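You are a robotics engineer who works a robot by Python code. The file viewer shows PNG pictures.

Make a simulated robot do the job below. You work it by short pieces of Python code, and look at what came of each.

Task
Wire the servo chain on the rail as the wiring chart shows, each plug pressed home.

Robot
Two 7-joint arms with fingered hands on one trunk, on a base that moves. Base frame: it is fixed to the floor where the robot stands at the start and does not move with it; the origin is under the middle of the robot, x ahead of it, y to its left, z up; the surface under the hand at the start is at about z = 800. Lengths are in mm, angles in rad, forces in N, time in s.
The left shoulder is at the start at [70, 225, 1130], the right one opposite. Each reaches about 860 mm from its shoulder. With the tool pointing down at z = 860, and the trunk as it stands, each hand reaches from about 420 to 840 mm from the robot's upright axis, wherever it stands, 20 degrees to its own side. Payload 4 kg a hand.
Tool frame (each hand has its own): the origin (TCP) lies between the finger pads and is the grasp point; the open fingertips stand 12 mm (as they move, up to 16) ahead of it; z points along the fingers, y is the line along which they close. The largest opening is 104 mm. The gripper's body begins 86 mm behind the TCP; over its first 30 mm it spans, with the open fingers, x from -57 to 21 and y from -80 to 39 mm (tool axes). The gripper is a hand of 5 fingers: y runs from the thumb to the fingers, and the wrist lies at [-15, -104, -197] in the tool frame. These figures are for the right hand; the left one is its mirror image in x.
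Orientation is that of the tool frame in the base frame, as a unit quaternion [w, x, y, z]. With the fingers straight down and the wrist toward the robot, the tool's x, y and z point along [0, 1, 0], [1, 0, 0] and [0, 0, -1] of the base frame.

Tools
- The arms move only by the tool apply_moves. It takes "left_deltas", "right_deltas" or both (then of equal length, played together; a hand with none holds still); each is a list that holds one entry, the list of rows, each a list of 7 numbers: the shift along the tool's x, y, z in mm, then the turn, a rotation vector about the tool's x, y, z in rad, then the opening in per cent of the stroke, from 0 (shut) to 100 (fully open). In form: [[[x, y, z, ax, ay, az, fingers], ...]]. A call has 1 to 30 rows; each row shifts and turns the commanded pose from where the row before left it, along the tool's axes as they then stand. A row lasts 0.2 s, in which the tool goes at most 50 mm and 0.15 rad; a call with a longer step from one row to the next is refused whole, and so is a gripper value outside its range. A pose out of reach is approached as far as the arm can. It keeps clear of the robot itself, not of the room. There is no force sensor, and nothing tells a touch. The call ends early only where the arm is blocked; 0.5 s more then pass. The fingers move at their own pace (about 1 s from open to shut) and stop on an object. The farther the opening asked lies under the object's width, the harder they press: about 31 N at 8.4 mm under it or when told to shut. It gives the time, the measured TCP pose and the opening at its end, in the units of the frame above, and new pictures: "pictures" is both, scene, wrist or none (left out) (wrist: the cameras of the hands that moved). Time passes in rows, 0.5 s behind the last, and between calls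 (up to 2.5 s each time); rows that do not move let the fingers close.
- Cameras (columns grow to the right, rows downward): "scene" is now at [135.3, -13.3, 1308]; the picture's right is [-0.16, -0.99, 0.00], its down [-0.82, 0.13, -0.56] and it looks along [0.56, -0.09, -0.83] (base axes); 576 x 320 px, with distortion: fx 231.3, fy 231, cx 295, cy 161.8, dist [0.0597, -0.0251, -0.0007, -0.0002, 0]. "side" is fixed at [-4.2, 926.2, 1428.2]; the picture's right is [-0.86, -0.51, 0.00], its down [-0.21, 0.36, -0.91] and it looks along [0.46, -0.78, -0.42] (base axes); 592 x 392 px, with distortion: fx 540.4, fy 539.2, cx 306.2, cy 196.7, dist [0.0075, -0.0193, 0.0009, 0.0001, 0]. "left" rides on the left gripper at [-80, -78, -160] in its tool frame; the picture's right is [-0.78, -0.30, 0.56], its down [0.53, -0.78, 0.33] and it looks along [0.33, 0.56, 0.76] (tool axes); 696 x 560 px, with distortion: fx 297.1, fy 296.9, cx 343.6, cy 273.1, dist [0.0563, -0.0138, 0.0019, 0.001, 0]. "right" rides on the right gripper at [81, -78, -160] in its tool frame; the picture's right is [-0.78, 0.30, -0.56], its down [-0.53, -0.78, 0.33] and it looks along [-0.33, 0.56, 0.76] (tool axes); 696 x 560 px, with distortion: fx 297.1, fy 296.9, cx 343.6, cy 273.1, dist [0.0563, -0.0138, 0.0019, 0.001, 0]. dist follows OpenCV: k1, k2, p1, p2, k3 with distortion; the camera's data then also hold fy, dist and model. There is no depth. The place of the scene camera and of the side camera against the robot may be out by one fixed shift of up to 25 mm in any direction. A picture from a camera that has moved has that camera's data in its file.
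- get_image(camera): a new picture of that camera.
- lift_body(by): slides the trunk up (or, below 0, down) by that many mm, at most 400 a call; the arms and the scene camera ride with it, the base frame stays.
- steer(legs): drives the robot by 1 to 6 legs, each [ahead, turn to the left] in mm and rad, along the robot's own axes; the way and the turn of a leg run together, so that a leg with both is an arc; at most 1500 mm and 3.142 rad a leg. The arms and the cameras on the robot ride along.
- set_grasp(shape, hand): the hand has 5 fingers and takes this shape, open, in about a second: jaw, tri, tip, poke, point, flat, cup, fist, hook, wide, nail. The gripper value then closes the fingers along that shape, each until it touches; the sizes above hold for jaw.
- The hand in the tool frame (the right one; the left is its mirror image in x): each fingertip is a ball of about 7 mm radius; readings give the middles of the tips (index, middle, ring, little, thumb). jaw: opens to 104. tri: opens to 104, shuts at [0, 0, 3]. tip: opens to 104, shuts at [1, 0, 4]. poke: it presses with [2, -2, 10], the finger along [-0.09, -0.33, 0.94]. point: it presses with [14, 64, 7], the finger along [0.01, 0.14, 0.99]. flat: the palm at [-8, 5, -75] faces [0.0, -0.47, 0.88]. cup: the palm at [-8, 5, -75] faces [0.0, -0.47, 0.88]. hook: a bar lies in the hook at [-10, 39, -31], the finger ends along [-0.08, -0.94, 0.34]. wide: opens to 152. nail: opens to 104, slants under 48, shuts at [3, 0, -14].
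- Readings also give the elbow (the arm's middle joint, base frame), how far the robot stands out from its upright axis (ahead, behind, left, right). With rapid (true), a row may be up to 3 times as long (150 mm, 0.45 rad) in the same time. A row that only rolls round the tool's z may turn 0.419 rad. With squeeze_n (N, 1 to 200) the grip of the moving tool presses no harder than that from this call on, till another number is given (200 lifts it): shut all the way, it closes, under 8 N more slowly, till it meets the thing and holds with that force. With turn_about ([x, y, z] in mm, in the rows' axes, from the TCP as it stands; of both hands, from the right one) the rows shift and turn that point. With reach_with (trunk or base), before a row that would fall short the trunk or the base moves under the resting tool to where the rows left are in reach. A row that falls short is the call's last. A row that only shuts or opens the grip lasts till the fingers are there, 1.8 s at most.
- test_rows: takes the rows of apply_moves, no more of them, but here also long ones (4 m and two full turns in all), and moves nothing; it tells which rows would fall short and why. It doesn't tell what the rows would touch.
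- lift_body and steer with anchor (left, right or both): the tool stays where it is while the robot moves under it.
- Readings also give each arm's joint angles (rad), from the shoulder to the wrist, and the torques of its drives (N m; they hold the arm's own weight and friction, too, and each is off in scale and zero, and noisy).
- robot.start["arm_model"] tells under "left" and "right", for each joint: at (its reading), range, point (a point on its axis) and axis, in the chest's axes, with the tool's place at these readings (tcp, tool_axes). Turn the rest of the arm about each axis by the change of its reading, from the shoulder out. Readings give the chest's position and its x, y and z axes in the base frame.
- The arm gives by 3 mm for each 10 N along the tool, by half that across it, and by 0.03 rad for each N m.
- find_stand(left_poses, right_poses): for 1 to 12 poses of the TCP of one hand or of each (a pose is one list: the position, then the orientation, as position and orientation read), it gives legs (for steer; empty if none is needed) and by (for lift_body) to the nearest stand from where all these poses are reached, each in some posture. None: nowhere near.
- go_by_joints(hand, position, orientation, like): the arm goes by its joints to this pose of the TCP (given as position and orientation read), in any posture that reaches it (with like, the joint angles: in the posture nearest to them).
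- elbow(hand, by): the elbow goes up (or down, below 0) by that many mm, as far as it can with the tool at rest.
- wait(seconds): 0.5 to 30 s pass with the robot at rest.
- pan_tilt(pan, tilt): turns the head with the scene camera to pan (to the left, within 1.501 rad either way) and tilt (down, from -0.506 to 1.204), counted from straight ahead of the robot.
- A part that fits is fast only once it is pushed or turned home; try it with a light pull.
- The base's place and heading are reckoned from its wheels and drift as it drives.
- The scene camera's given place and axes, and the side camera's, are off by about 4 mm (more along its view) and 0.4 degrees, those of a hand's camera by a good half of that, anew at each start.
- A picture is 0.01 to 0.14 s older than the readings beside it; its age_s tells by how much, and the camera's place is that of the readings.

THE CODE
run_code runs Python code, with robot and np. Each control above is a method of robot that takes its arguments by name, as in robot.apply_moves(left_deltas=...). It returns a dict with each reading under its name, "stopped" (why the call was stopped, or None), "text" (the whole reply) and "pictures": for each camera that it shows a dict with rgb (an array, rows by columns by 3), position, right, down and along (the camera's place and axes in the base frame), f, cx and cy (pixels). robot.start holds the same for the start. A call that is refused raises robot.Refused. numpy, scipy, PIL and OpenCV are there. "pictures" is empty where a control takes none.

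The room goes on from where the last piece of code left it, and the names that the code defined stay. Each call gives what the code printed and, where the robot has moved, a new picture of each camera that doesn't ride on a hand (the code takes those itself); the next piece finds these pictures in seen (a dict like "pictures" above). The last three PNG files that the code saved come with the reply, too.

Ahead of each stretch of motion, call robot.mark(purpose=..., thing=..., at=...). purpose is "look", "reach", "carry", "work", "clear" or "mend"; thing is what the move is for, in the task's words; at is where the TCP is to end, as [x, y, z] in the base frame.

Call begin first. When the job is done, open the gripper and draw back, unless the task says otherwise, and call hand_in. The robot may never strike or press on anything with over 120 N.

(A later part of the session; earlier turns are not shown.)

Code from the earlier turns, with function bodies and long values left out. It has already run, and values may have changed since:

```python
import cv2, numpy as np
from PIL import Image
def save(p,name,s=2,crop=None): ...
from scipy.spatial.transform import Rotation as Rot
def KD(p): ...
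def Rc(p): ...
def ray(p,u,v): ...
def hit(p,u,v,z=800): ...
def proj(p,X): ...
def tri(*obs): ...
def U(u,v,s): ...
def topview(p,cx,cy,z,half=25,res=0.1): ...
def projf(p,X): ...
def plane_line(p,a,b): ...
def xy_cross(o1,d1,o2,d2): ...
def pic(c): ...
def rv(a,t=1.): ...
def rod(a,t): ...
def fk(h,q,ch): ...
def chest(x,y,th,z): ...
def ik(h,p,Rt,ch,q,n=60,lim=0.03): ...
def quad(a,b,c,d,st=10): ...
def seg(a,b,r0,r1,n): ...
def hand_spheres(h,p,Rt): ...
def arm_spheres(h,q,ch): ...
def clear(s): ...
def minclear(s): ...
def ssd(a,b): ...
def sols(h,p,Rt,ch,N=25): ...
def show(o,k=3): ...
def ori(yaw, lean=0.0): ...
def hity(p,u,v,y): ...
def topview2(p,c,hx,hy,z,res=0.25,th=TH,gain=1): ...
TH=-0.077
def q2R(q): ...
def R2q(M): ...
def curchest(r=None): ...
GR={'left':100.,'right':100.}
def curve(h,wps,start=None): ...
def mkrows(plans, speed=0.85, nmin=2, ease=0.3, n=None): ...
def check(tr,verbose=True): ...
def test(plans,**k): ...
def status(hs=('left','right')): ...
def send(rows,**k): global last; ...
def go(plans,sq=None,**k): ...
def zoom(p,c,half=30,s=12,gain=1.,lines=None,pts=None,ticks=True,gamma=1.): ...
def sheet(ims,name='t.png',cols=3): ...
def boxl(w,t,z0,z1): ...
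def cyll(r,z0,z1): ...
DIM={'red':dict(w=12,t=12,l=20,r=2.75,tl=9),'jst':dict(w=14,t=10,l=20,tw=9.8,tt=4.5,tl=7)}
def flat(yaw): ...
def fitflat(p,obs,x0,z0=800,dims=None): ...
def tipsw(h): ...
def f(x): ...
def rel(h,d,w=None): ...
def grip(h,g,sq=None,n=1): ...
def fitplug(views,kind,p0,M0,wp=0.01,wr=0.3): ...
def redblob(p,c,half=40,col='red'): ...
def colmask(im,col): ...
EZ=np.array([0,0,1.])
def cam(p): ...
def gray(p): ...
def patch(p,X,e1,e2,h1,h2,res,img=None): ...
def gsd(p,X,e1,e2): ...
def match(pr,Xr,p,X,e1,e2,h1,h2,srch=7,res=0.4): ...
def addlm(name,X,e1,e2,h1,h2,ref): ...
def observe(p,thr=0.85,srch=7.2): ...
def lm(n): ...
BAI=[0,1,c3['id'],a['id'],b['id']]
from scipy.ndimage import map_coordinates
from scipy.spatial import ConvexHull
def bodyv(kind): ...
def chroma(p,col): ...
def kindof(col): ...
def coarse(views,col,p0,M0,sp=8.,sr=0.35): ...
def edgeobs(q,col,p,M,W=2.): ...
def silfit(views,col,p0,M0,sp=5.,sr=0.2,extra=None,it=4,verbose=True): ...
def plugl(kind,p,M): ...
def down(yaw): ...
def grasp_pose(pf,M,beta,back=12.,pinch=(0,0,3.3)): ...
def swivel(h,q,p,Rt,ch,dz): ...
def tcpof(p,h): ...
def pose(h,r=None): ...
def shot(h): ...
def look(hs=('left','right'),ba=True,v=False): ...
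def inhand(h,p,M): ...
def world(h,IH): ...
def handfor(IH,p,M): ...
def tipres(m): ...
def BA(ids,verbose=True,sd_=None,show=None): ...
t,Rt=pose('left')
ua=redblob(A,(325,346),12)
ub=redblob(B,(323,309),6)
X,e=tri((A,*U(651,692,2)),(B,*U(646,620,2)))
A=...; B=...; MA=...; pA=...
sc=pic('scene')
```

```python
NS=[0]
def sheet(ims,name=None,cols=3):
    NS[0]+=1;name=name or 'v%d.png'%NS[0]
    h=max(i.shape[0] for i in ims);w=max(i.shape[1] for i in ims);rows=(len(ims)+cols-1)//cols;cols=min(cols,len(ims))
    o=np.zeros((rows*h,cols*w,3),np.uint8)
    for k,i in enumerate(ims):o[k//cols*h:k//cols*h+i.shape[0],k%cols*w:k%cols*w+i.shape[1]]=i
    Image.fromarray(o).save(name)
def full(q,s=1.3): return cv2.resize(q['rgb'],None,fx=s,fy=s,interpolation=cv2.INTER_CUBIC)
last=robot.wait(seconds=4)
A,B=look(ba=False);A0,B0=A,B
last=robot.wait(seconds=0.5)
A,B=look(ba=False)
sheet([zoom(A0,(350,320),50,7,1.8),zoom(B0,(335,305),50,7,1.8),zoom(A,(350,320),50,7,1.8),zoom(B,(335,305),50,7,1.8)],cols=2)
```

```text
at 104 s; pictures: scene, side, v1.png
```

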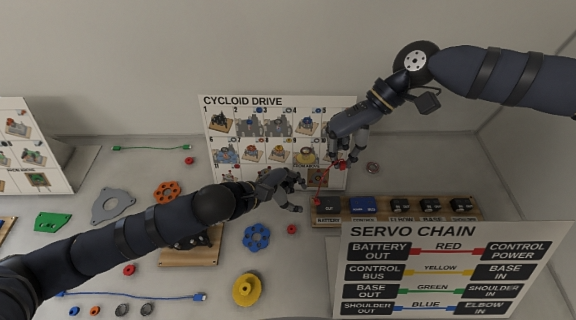

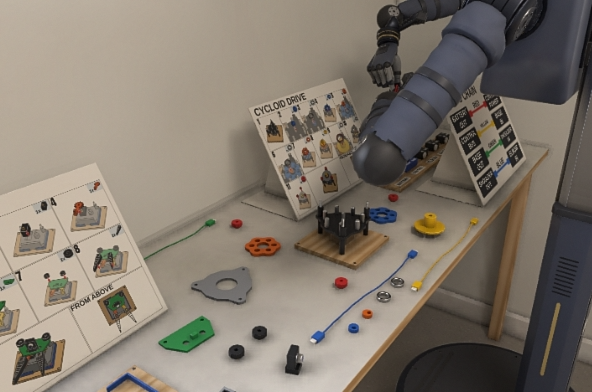

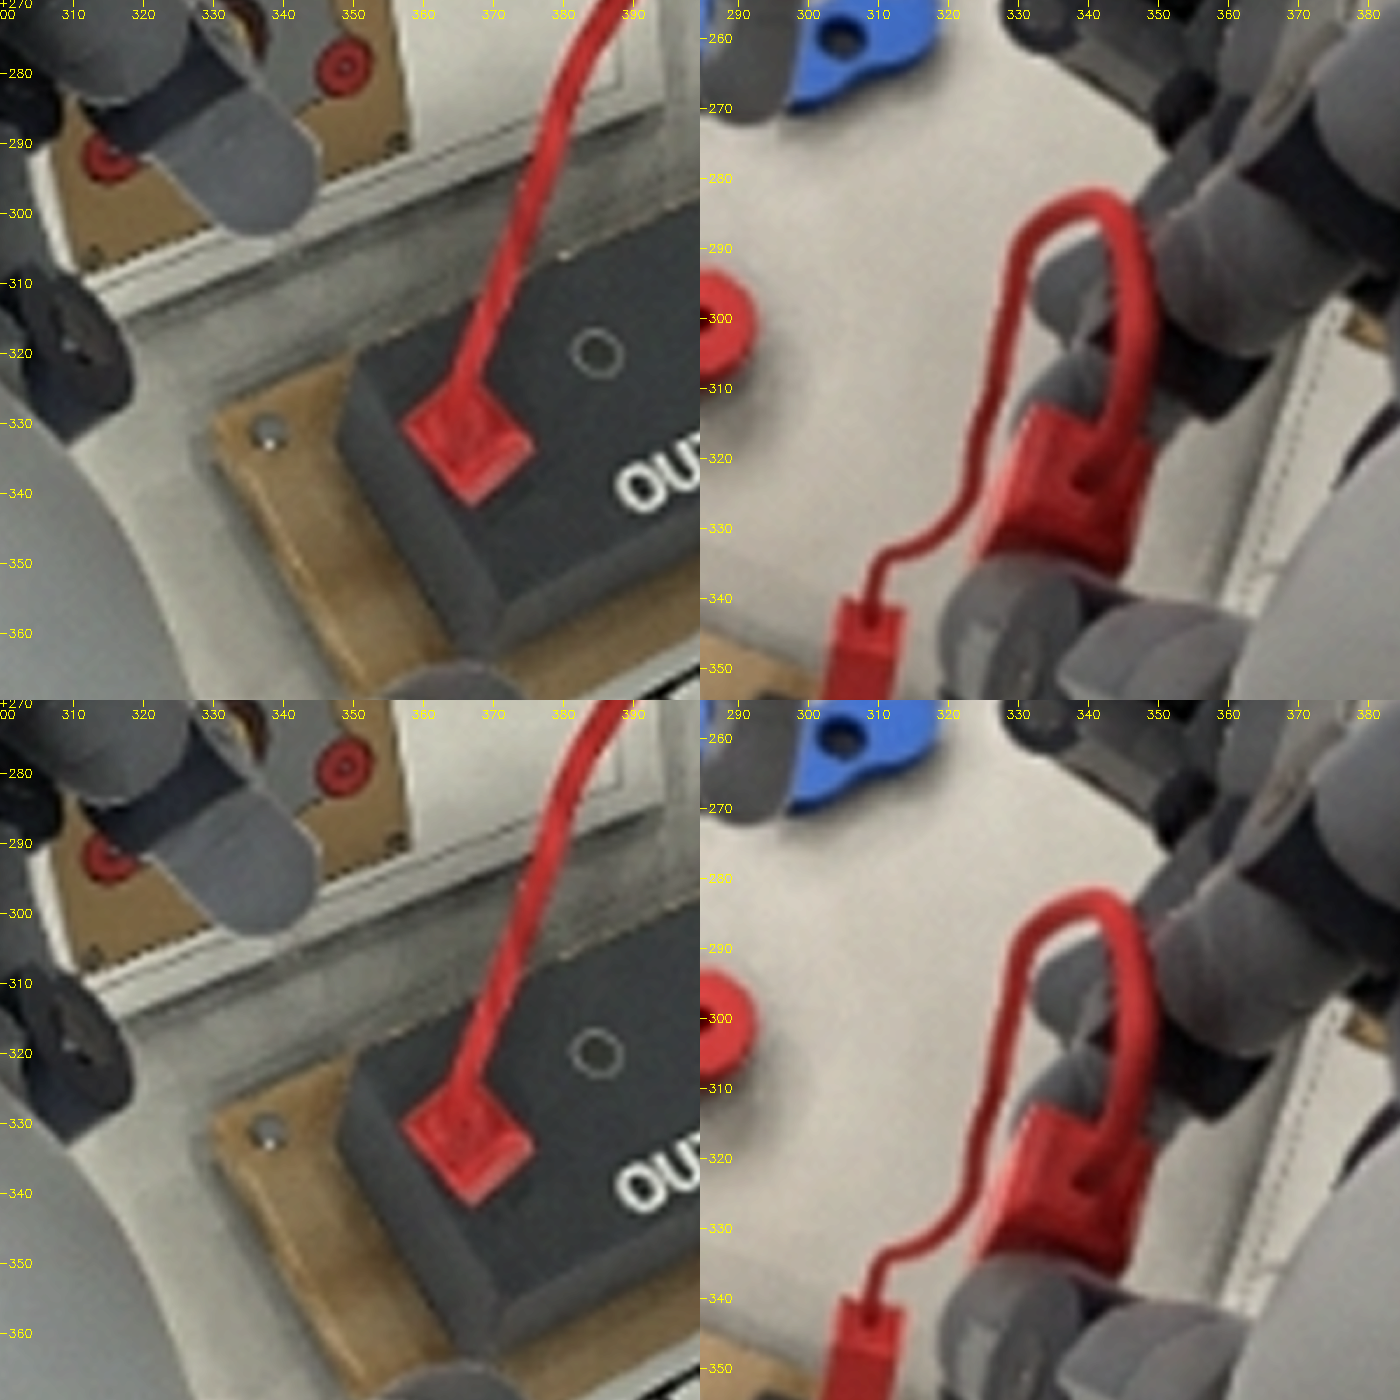

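```python
X,e=tri((A,366.5,332.3),(B,308,349));print(X,e)
pA,MA=coarse([A,B],'red',X+[0,-3,-10],MA@rv([0.1,0,0]),sp=3);pA,MA=silfit([A,B],'red',pA,MA,it=6,sr=0.5)
print('yaw of w',np.degrees(np.arctan2(-MA[1,0],-MA[0,0])-TH),'tilt',np.degrees(np.arccos(-MA[2,2])))
sheet([zoom(q,pA-MA[:,2]*8,25,10,1.5,plugl('red',pA,MA)) for q in (A,B)],cols=2)
# left hand pinches along the plug's w axis (tool y = -w)
MAg=np.array([np.cross(-MA[:,0],MA[:,2]),-MA[:,0],MA[:,2]]).T
tg,Rg=grasp_pose(pA,MAg,38);print(tg,Rg.round(2).tolist())
s_=hand_spheres('left',tg,Rg);print('lowest',(s_[:,2]-s_[:,3]).min())
test({'left':[(tg+np.array([0,22,22]),Rg,36),(tg,Rg,32)]},speed=0.5)
```

```text
[ 525.2 -398.8  873.1] [0.6 0.6]
n [35, 38] rms 0.16 front [ 526.7 -403.1  862.7] axis [0.123, -0.377, -0.918] w [-0.988, -0.131, -0.079] sd [0.08, 0.09, 0.21] [0.5 0.5 0.8]
yaw of w 11.9752100526116 tilt 23.357812795068444
[ 524.8 -395.8  875.3] [[0.0, 0.99, 0.15], [0.49, 0.13, -0.86], [-0.87, 0.08, -0.48]]
lowest 848.5751193215531
rows 14 ikerr 0.0 mutual 92
  left clear (72, 'cyc', 14) low 849 q [-0.2, 0.27, -0.7, 1.78, -0.38, -0.26, 1.66] elbow [ 182.5   -8.9 1004.5]
every row is in reach
at 104 s; pictures: scene, side, v2.png
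```

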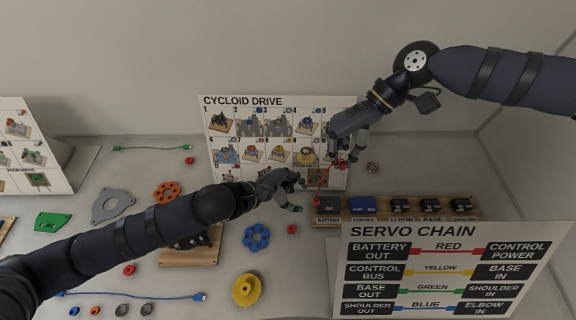

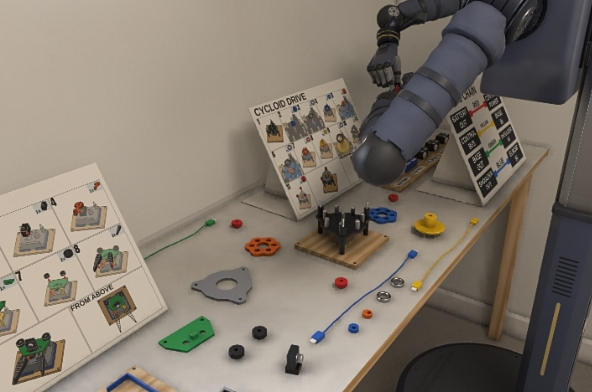

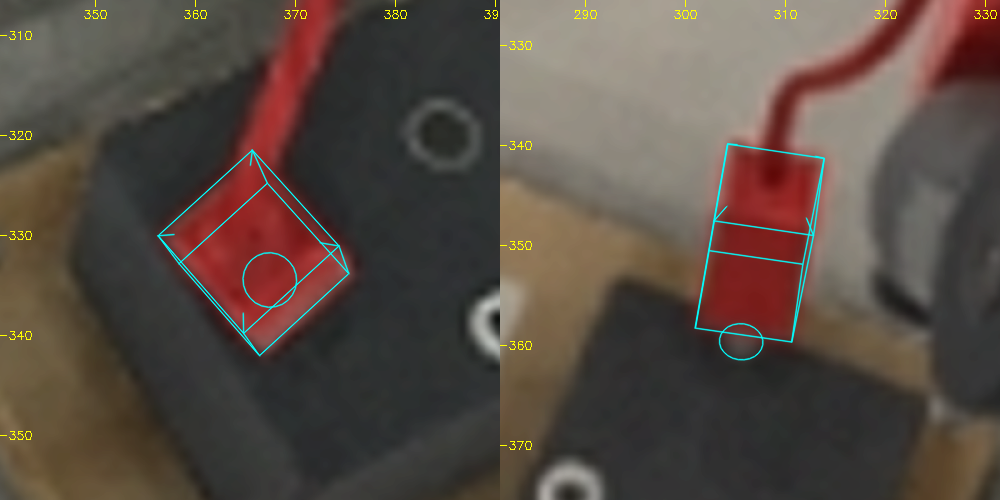

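```python
tg,Rg=grasp_pose(pA,MAg,32)
go({'left':[(tg+np.array([-2,24,18]),Rg,36),(tg,Rg,32)]},speed=0.5)
A,B=look(v=True);pA,MA=silfit([A,B],'red',pA,MA,it=6)
tw=[(t-pA)@MA for t in tipsw('left')];print(tw)
sheet([zoom(q,pA-MA[:,2]*8,40,9,1.5,plugl('red',pA,MA),tipsw('left')) for q in (A,B)],cols=2)
```

```text
left err [-0.4  0.1  0.7] [-0.12, 0.18, -0.4]
left [525.2, -397.1, 876.0] open 33.1 q [-0.143, 0.309, -0.78, 1.843, -0.408, -0.435, 1.686] elb [200.4, -0.1, 1005.3]
left [ 2.3 -3.  -0.4] [-2.3  3.2  0.6] +- [0.3 0.3 0.3] [0.6 0.6 0.7]
right [-0.4 -0.8  2.9] [-8.7  2.1 -0.3] +- [0.3 0.3 0.3] [0.7 0.7 0.7]
tips [-1.2  1.8 -0.8  2.8 -0.4 -0.5  0.6  0.7  0.8  1.9]
36 left 30 0.04 [0.53, 0.1, 0.48] [ 0.6 -0.3  0.4]
37 right 24 0.03 [0.18, 0.4, 0.21] [-0.1  0.3 -0.3]
n [65, 37] rms 0.12 front [ 527.5 -406.6  861.2] axis [0.107, -0.411, -0.905] w [-0.993, -0.085, -0.079] sd [0.08, 0.07, 0.14] [0.3 0.4 0.4]
[array([-23.1,   3.2, -14.8]), array([ 26.6,   1.7, -15.1])]
at 107 s; pictures: scene, side, v3.png
```

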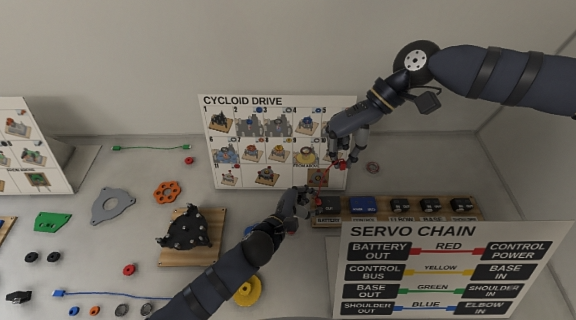

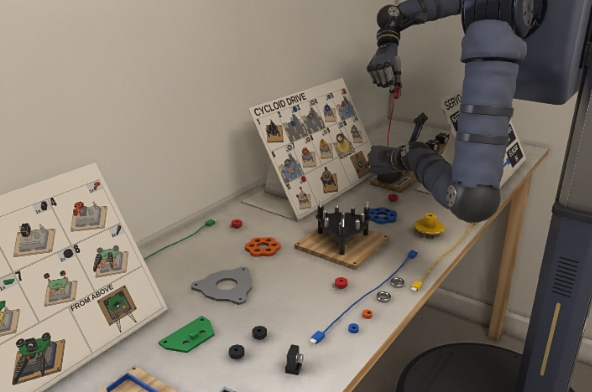

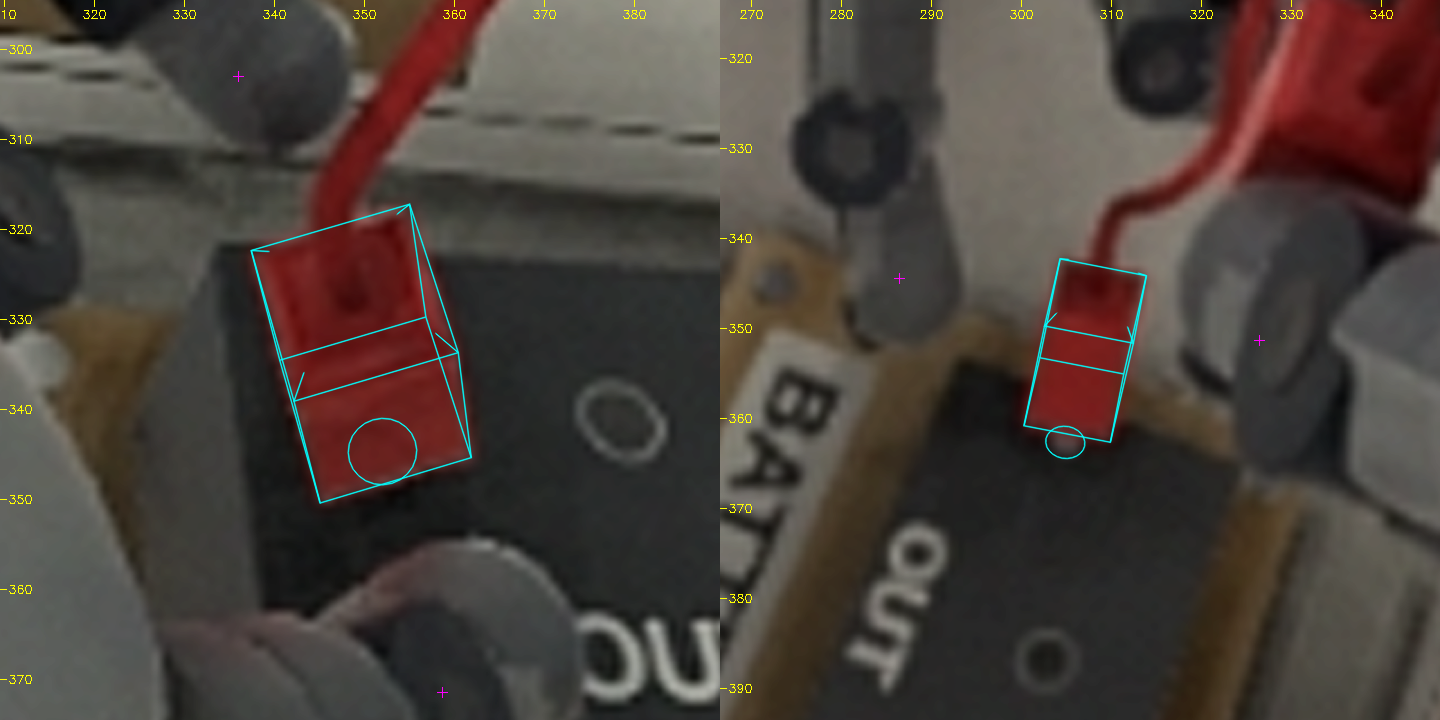

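```python
d=MA@np.array([-1.7,-1.8,2.5])
go({'left':[rel('left',d)+(20,)]},nmin=2)
grip('left',0,sq=15)
A,B=look();pA,MA=silfit([A,B],'red',pA,MA,it=6)
tw=[(t-pA)@MA for t in tipsw('left')];print(tw);IHL=inhand('left',pA,MA);print(IHL[0],IHL[1].round(2).tolist())
sheet([zoom(q,pA-MA[:,2]*8,40,9,1.8,plugl('red',pA,MA),tipsw('left')) for q in (A,B)],cols=2)
for n in ('bat','pwr','bus','ein','bin','bout'):print(n,lm(n)['X'],len(lm(n)['obs']))
```

```text
left err [ 0.   0.6 -0.9] [0.02, -0.08, 0.03]
left [526.5, -397.7, 873.2] open 21.8 q [-0.138, 0.302, -0.78, 1.831, -0.407, -0.433, 1.686] elb [202.2, -3.9, 1002.5]
left opening 9.1 [-2.0, 8.7, 3.4] [1.2, -11.9, 1.7] [526.5, -397.6, 873.3]
n [34, 38] rms 0.3 front [ 527.7 -405.1  859.7] axis [0.095, -0.323, -0.941] w [-0.995, -0.0, -0.1] sd [0.1, 0.08, 0.19] [0.5 0.7 0.7]
[array([ -9.2,  -0. , -14.6]), array([ 11.6,   1. , -13.7])]
[ 7.3 -0.7 14.4] [[0.09, 0.81, 0.58], [-0.99, 0.13, -0.02], [-0.09, -0.58, 0.81]]
bat [ 534.9 -436.4  845.6] 10
pwr [ 528.2 -521.4  837.1] 7
bus [ 525.6 -561.1  835.3] 7
ein [ 518.8 -638.3  838.7] 8
bin [ 511.5 -727.7  838.7] 5
bout [ 510.  -752.8  838.5] 3
at 109 s; pictures: scene, side, v4.png
```

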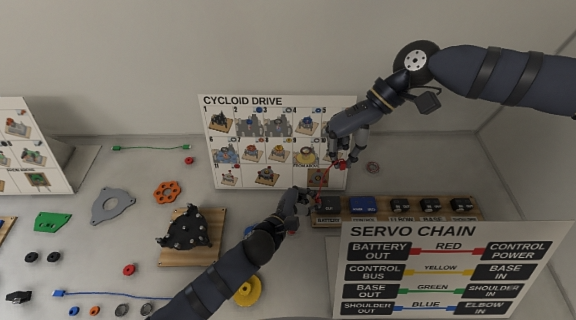

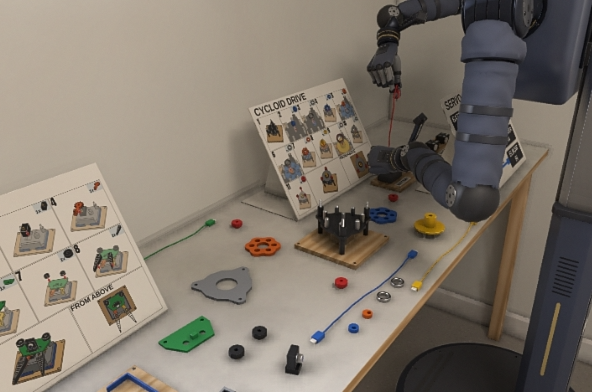

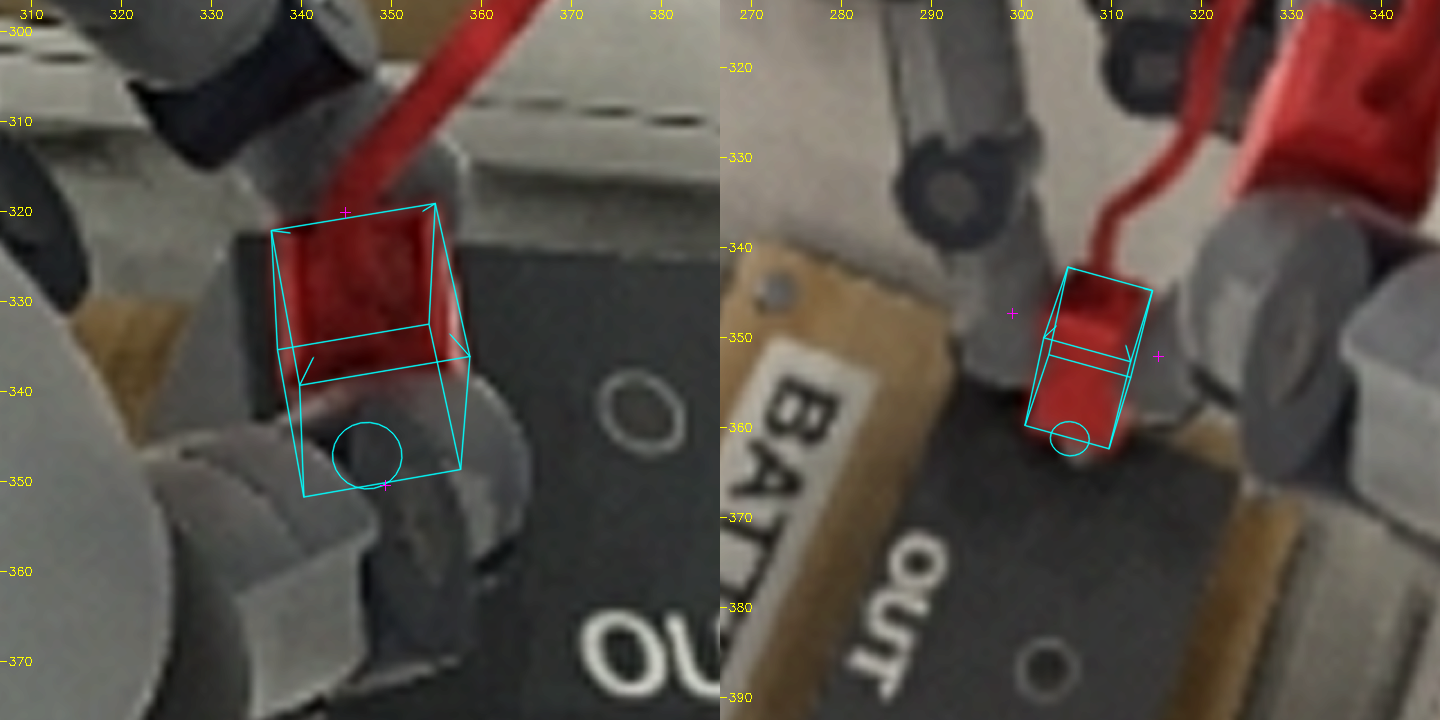

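```python
def fingers():
    out=[]
    for h in ('left','right'):
        t,Rt=pose(h);f=np.array(last[h+'_fingertips']);sx=1 if h=='right' else -1
        out.append(np.vstack([seg(f[0],f[0]+np.array([2*sx,14,-24]),8.5,10,5),seg(f[4],f[4]+np.array([1*sx,-16,-26]),10,12,5)]))
        out[-1][:,:3]=out[-1][:,:3]@Rt.T+t
    return np.vstack(out)
FING=[None]
def edgeobs(q,col,p,M,W=2.):
    V=bodyv(kindof(col));uv=projf(q,V@M.T+p);hv=ConvexHull(uv).vertices;cen=uv.mean(0);ch,mk=chroma(q,col);out=[];s=np.arange(-W-1,W+1.01,0.25);F=q.get('fing')
    for i,j in zip(hv,np.roll(hv,-1)):
        d=uv[j]-uv[i];Ln=np.linalg.norm(d)
        if Ln<3.5:continue
        n=np.array([d[1],-d[0]])/Ln;n*=np.sign(n@((uv[i]+uv[j])/2-cen))
        for t in np.linspace(1.3/Ln,1-1.3/Ln,max(2,int(Ln/1.3))):
            X=V[i]+t*(V[j]-V[i])
            if F is not None:
                Xw=M@X+p;dd=q['position']-Xw;dd/=np.linalg.norm(dd);r=F[:,:3]-Xw;al=np.maximum(r@dd,0)
                if (np.linalg.norm(r-al[:,None]*dd,axis=1)<F[:,3]-1.0).any():continue
            u=uv[i]+t*d;xy=u+s[:,None]*n;pr=map_coordinates(ch,[xy[:,1],xy[:,0]],order=1);mm=map_coordinates(mk,[xy[:,1],xy[:,0]],order=1)
            if mm[:4].mean()<0.55 or mm[-3:].mean()>0.45:continue
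            hi,lo=pr[:4].mean(),pr[-3:].mean()
            if hi-lo<12:continue
            e=s[0]+(np.clip((pr-lo)/(hi-lo),0,1).sum()-.5)*.25
            if abs(e)<W:out.append((X,n,u+e*n))
    return out
def look(hs=('left','right'),ba=True,v=False):
    out=[shot(h) for h in hs];F=fingers()
    for p in out:
        p['fing']=F
        if ba and observe(p)>=3:BAI.append(p['id'])
    if ba:BA(BAI,v,show=len(hs))
    return [cam(p) for p in out]
def showfit(views,col,p,M,half=36,s=10,gain=1.8,extra=(),pts=()):
    ims=[]
    for q in views:
        e=edgeobs(q,col,p,M);im=zoom(q,p-M[:,2]*5,half,s,gain,plugl(kindof(col),p,M)+list(extra),list(pts));c=projf(q,p-M[:,2]*5)[0];o=np.round(c)-half
        for _,_,u in e:cv2.circle(im,tuple(int(v) for v in np.round((u-o)*s+s/2-.5)),2,(255,255,0),-1)
        ims.append(im)
    return ims
A['fing']=B['fing']=fingers()
pA,MA=silfit([A,B],'red',pA+[0.5,-0.7,0],MA,it=8);IHL=inhand('left',pA,MA);print([(t-pA)@MA for t in tipsw('left')],IHL[1].round(2).tolist())
sheet(showfit([A,B],'red',pA,MA,30,12),cols=2)
for n in ('tOUT','tPWR','tBUS','tE','tB'):print(n,lm(n)['X'],len(lm(n)['obs']))
Sb=lm('bat')['X'].copy()
tl,Rl=handfor(IHL,Sb+[0,0,9+9],down(90));print(tl,Rl.round(2).tolist())
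pl={'left':[(tl+[-4,18,6],Rot.from_matrix([pose('left')[1],Rl]).mean().as_matrix()),(tl,Rl)],'right':[((550,-500,1000),ori(90,-21)),((560,-560,935),ori(90,-21))]}
test(pl,speed=0.6)
```

```text
n [24, 21] rms 0.17 front [ 528.4 -404.9  859.1] axis [0.089, -0.302, -0.949] w [-0.992, 0.062, -0.112] sd [0.15, 0.1, 0.25] [0.5 1.  0.9]
[array([ -8.5,   0.5, -15.2]), array([ 12.4,   0.1, -14.2])] [[0.14, 0.79, 0.6], [-0.98, 0.19, -0.02], [-0.13, -0.59, 0.8]]
tOUT [ 513.2 -435.6  845.4] 14
tPWR [ 506.1 -519.5  835.6] 16
tBUS [ 503.5 -559.7  835.6] 15
tE [ 501.6 -650.   838.6] 6
tB [ 495.3 -740.1  838.8] 5
[ 534.3 -433.9  880.1] [[-0.08, 0.99, 0.09], [0.8, 0.11, -0.59], [-0.6, 0.02, -0.8]]
rows 8 ikerr 0.0 mutual 104
  left clear (23, 'chart', 7) low 854 q [0.05, 0.17, -0.92, 1.85, -0.33, -0.96, 1.48] elbow [254.9 -50.9 993.2]
  right clear (46, 'cyc', 7) low 924 q [1.25, 0.85, -1.72, 1.4, 2.21, -1.17, -1.2] elbow [ 380.3 -790.  1243.2]
every row is in reach
at 109 s; pictures: scene, side, v5.png
```

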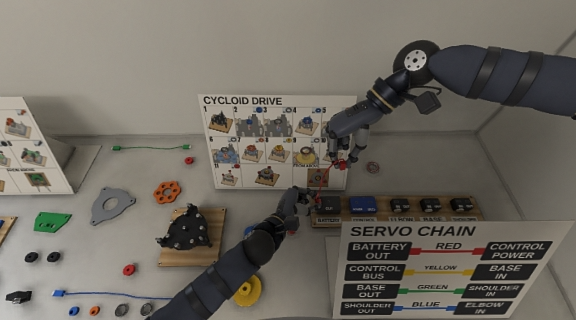

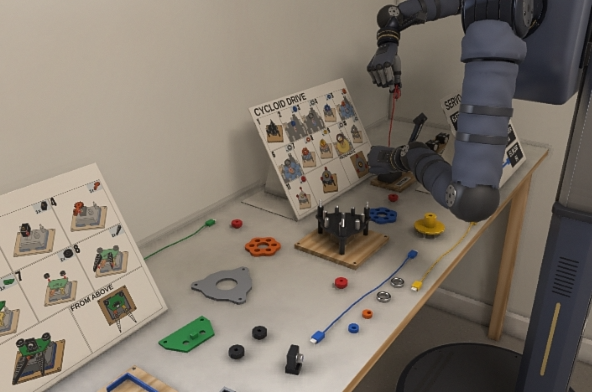

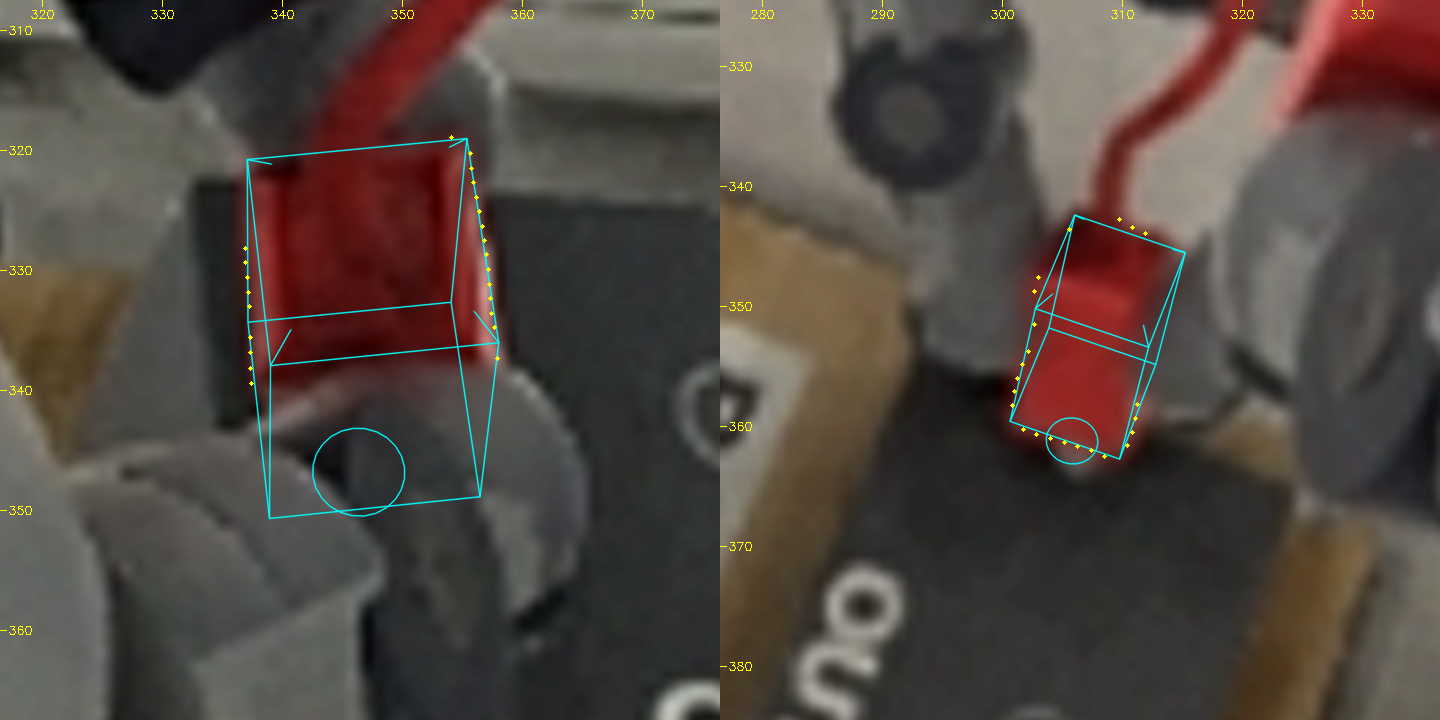

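```python
tl,Rl=handfor(IHL,Sb+[0,0,9+7],down(85))
robot.mark(purpose='carry',thing='red plug to BATTERY OUT',at=[float(v) for v in tl])
pl={'left':[(tl+[-4,18,6],Rot.from_matrix([pose('left')[1],Rl]).mean().as_matrix()),(tl,Rl)],'right':[((550,-500,1000),ori(90,-21)),((560,-560,935),ori(90,-21))]}
go(pl,speed=0.5)
A,B=look(v=True);pA,MA=silfit([A,B],'red',*world('left',IHL),it=6)
ring=lambda S,r=3.6:[S+np.c_[r*np.cos(np.linspace(0,6.3,30)),r*np.sin(np.linspace(0,6.3,30)),np.zeros(30)]]
Sb=lm('bat')['X'].copy();print(Sb,pA+MA[:,2]*9-Sb)
sheet(showfit([A,B],'red',pA,MA,36,10,extra=ring(Sb)),cols=2);sheet([full(A),full(B)])
```

```text
left err [ 1.3 -0.5  1.2] [0.28, -0.07, 0.16]
right err [ 0.2 -0.4 -1.4] [0.04, -0.02, -0.02]
left [536.1, -433.3, 878.0] open 8.2 q [0.115, 0.232, -0.967, 1.847, -0.225, -0.929, 1.457] elb [277.3, -34.1, 996.6]
right [561.6, -562.1, 934.9] open 6.1 q [1.232, 0.846, -1.698, 1.393, 2.201, -1.18, -1.194] elb [380.2, -790.9, 1240.4]
left [ 2.3 -2.9 -0.3] [-2.7  2.6  0.5] +- [0.2 0.2 0.3] [0.5 0.6 0.6]
right [-0.4 -0.7  2.9] [-8.4  1.8 -0.8] +- [0.2 0.2 0.3] [0.6 0.6 0.6]
tips [-1.   1.5 -0.6  2.5 -0.5 -0.5  0.6  0.7  0.7  1.9]
40 left 25 0.05 [-0.2, 1.08, 0.25] [-0.1 -0.4  1. ]
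41 right 30 0.05 [-0.08, -0.73, -1.05] [-0.1 -0.6  0.4]
n [25, 26] rms 0.18 front [ 533.8 -440.   863.8] axis [-0.088, -0.138, -0.986] w [-0.994, -0.054, 0.096] sd [0.12, 0.07, 0.17] [0.5 1.  0.8]
[ 535.1 -436.3  845.4] [-2.  -4.9  9.6]
at 112 s; pictures: scene, side, v6.png, v7.png
```

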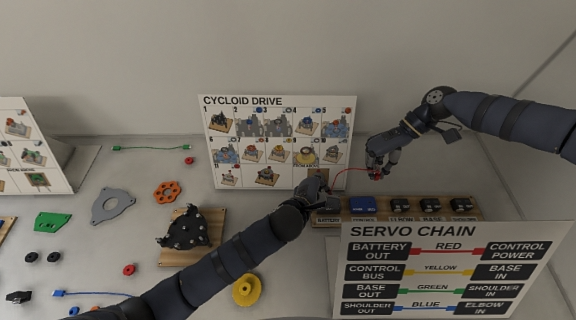

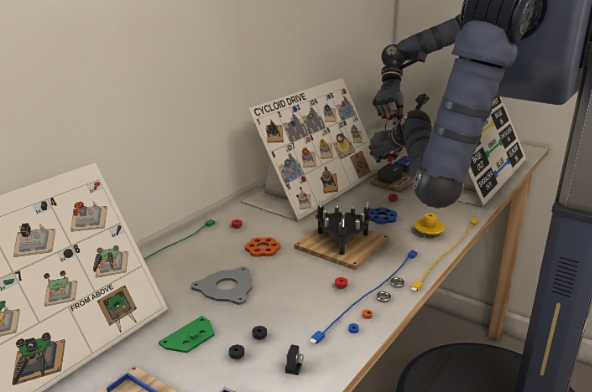

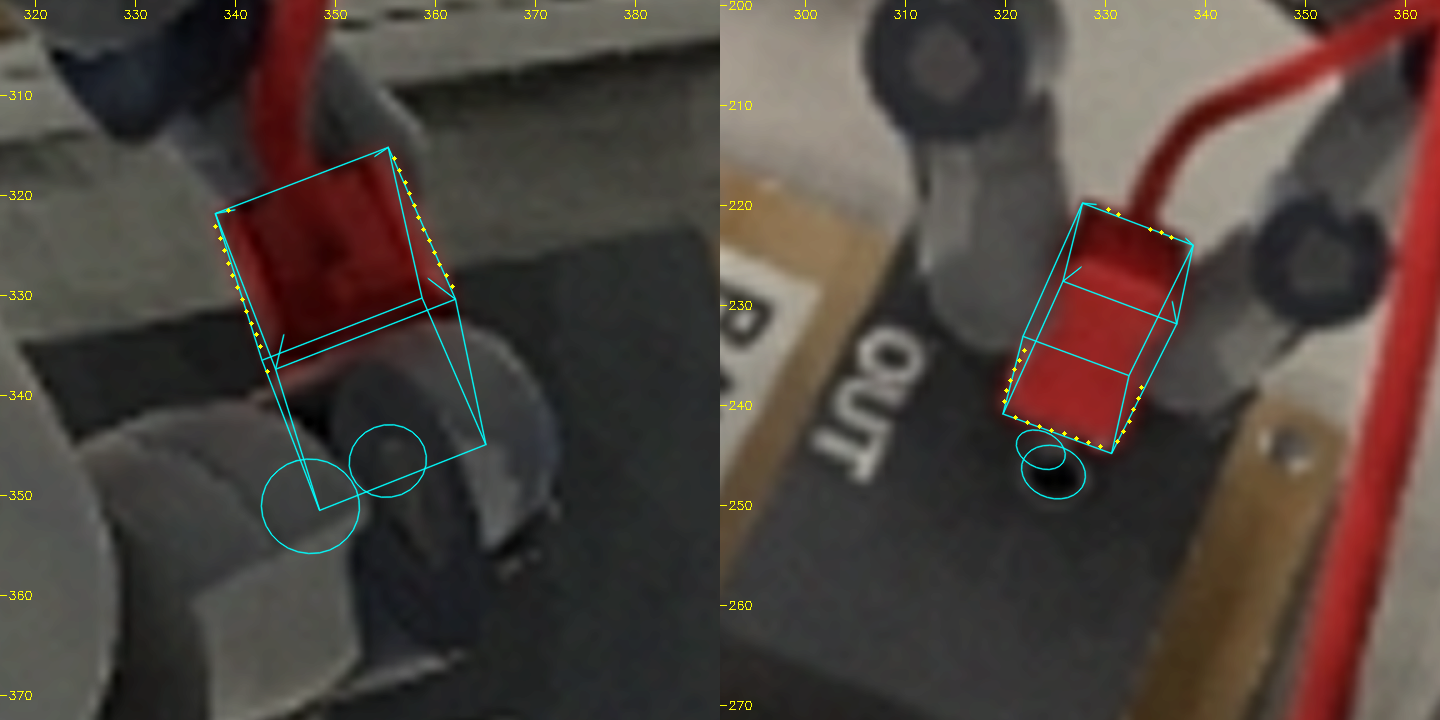

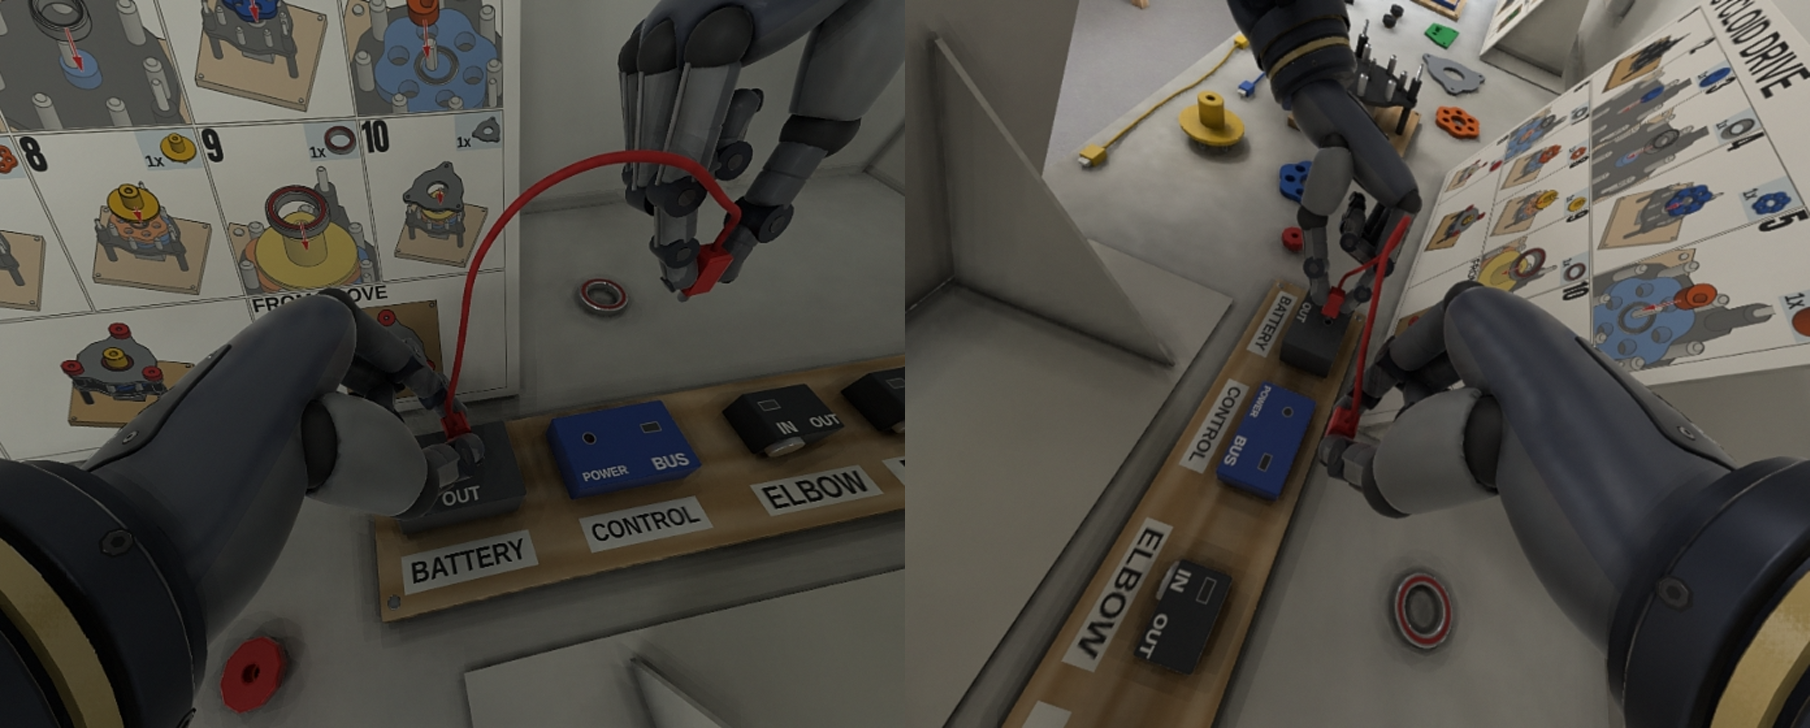

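```python
print(last['left_fingertips'][0],last['left_fingertips'][4])
ims=[]
for i in range(3):
    if i:last=robot.wait(seconds=0.7)
    A,B=look(ba=(i==2));print(last['left_fingertips'][0],last['left_fingertips'][4])
    ims.append(zoom(A,(352,335),30,8,2))
pA,MA=silfit([A,B],'red',pA,MA,it=6);print(pA+MA[:,2]*9-lm('bat')['X'])
sheet(ims)
```

```text
[-3.1, 9.0, 4.3] [-3.9, -12.8, 2.0]
[-3.1, 9.0, 4.3] [-3.9, -12.8, 2.0]
[-3.1, 9.0, 4.3] [-3.9, -12.8, 2.0]
[-3.1, 9.0, 4.3] [-3.9, -12.8, 2.0]
n [28, 25] rms 0.16 front [ 534.2 -439.5  863.5] axis [-0.058, -0.13, -0.99] w [-0.997, -0.034, 0.063] sd [0.11, 0.07, 0.17] [0.5 0.9 0.8]
[-1.5 -4.4  9.3]
at 113 s; pictures: scene, side, v8.png
```

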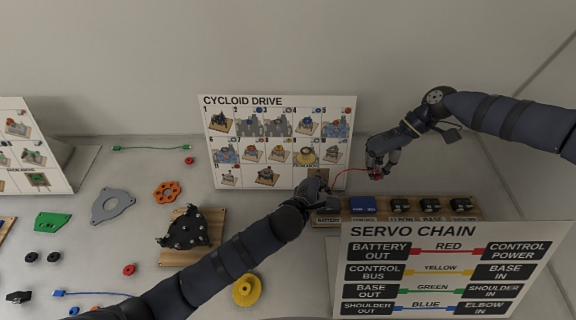

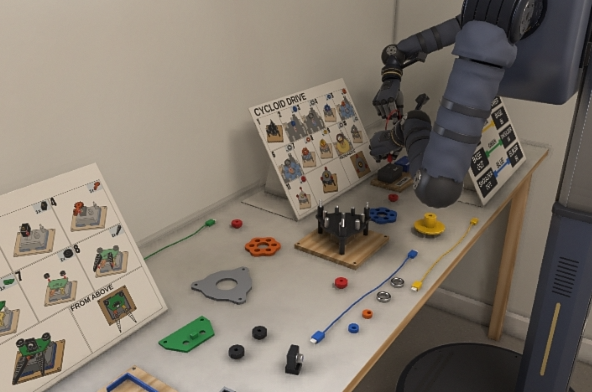

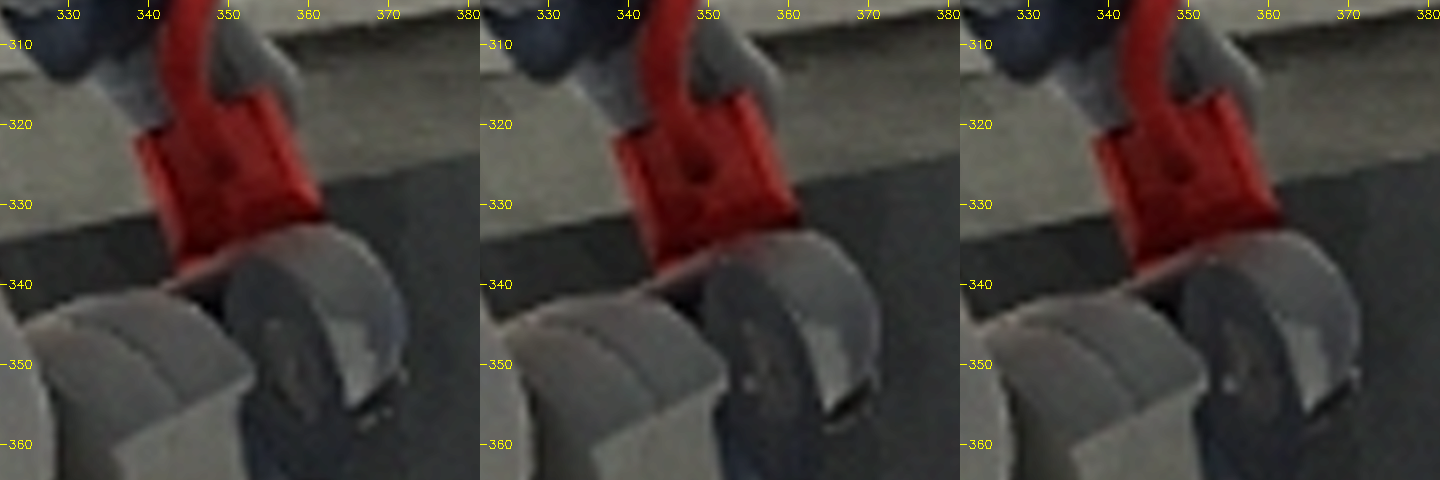

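```python
def upright(M):
    w=M[:,0].copy();w[2]=0;w/=np.linalg.norm(w);a_=-EZ;return np.array([w,np.cross(a_,w),a_]).T
def align(h,p,M,S,gap,tl,Mt=None):
    Mt=upright(M) if Mt is None else Mt
    return handfor(inhand(h,p,M),S+np.array([0,0,tl+gap]),Mt)
TL=8.7;DIM['red'].update(tl=TL,r=2.5)
robot.mark(purpose='work',thing='red plug into BATTERY OUT',at=[535,-436,860])
IHL=inhand('left',pA,MA)
go({'left':[align('left',pA,MA,lm('bat')['X'],3.5,TL)]},nmin=4)
A,B=look(v=True);pA,MA=silfit([A,B],'red',*world('left',IHL),it=6);Sb=lm('bat')['X'].copy()
print(last['left_fingertips'][0],last['left_fingertips'][4],Sb,pA+MA[:,2]*TL-Sb)
sheet(showfit([A,B],'red',pA,MA,26,14,2.5,extra=ring(Sb))+[zoom(B,pA,26,14,3)],cols=3)
```

```text
left err [-0.8  0.8 -0.4] [-0.07, 0.02, 0.11]
left [535.7, -431.5, 872.0] open 8.1 q [0.12, 0.188, -1.002, 1.831, -0.333, -1.028, 1.41] elb [279.9, -48.4, 996.4]
left [ 2.3 -2.8 -0.3] [-2.9  2.2  0.4] +- [0.2 0.2 0.3] [0.5 0.5 0.6]
right [-0.3 -0.9  2.7] [-8.2  1.6 -0.9] +- [0.2 0.2 0.3] [0.6 0.6 0.6]
tips [-0.9  1.4 -0.4  2.4 -0.5 -0.2  0.5  1.   0.6  2.2]
48 left 22 0.1 [0.48, -0.08, 0.43] [-0.1 -0.6 -0.7]
49 right 30 0.04 [-0.1, -0.62, -0.82] [-0.1 -0.5  0.3]
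n [26, 23] rms 0.13 front [ 534.6 -436.5  857.8] axis [-0.045, -0.005, -0.999] w [-0.998, -0.052, 0.045] sd [0.16, 0.07, 0.18] [0.5 1.2 0.8]
[-3.1, 9.0, 4.3] [-3.9, -12.8, 2.0] [ 535.2 -436.2  845.4] [-0.9 -0.3  3.7]
at 114 s; pictures: scene, side
```

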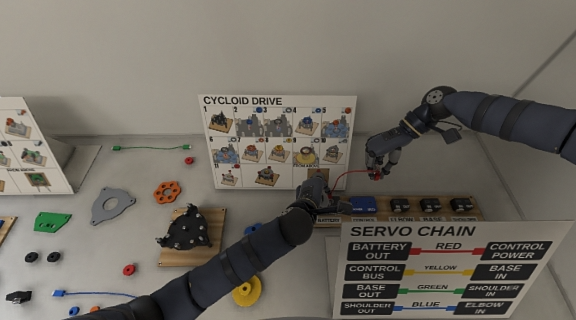

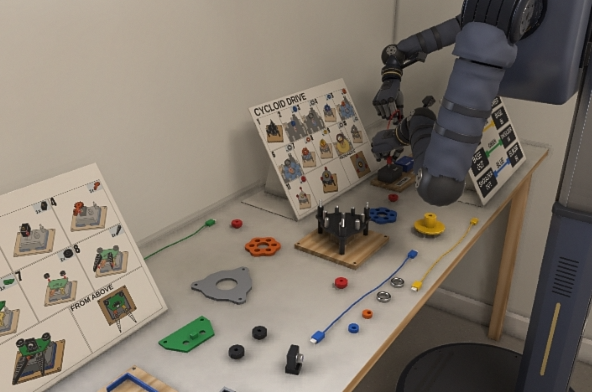

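```python
sheet(showfit([A,B],'red',pA,MA,26,12,2.5,extra=ring(Sb))+[zoom(B,pA,26,12,3)],cols=3)
print(last['left_joint torques'])
```

```text
[6.08, -3.26, 2.03, 6.24, -0.62, 0.58, 0.14]
at 114 s; pictures: v10.png
```

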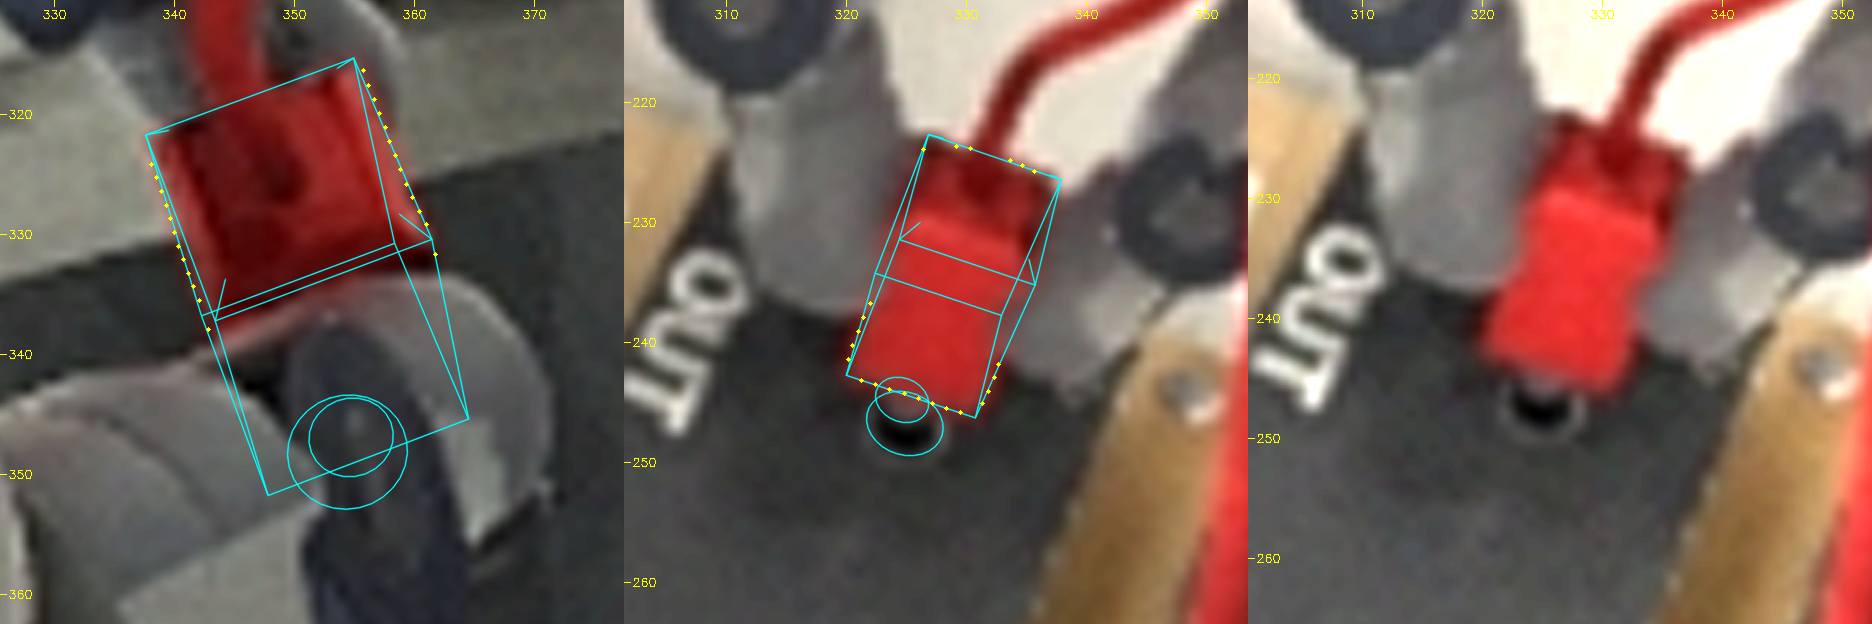

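```python
def steps(h,ds,g=None,sq=None):
    t,Rt=pose(h);rows=[[float(v) for v in Rt.T@np.array(d,float)]+[0,0,0,float(GR[h] if g is None else g)] for d in ds]
    send({h:rows},**({'squeeze_n':sq} if sq else {}));t2,R2=pose(h);print(h,'moved',t2-t,'asked',np.sum(ds,0),'rot',np.degrees(Rot.from_matrix(R2@Rt.T).as_rotvec()),'tq',last[h+'_joint torques'],'tips',last[h+'_fingertips'][0],last[h+'_fingertips'][4])
IHL=inhand('left',pA,MA)
steps('left',[(0.8,0.3,-1.5),(0,0,-2),(0,0,-2),(0,0,-2),(0,0,-1.5)])
A,B=look();pA,MA=silfit([A,B],'red',*world('left',IHL),it=6);Sb=lm('bat')['X'].copy()
print(pA+MA[:,2]*TL-Sb,inhand('left',pA,MA)[0]-IHL[0])
sheet(showfit([A,B],'red',pA,MA,26,12,2.5,extra=ring(Sb))+[zoom(B,pA,26,12,3)],cols=3)
```

```text
left moved [-0.2  0.3 -8.1] asked [ 0.8  0.3 -9. ] rot [-0.1 -0.   0.1] tq [4.79, -2.17, 2.09, 3.76, -0.51, 0.14, 0.11] tips [-3.1, 9.0, 4.3] [-3.2, -12.1, 2.3]
n [27, 21] rms 0.12 front [ 535.1 -435.3  851. ] axis [-0.034, 0.03, -0.999] w [-0.999, -0.007, 0.034] sd [0.12, 0.06, 0.17] [0.4 0.9 0.7]
[-0.3  1.  -2.9] [ 0.2  0.8 -1.6]
at 116 s; pictures: scene, side, v11.png
```

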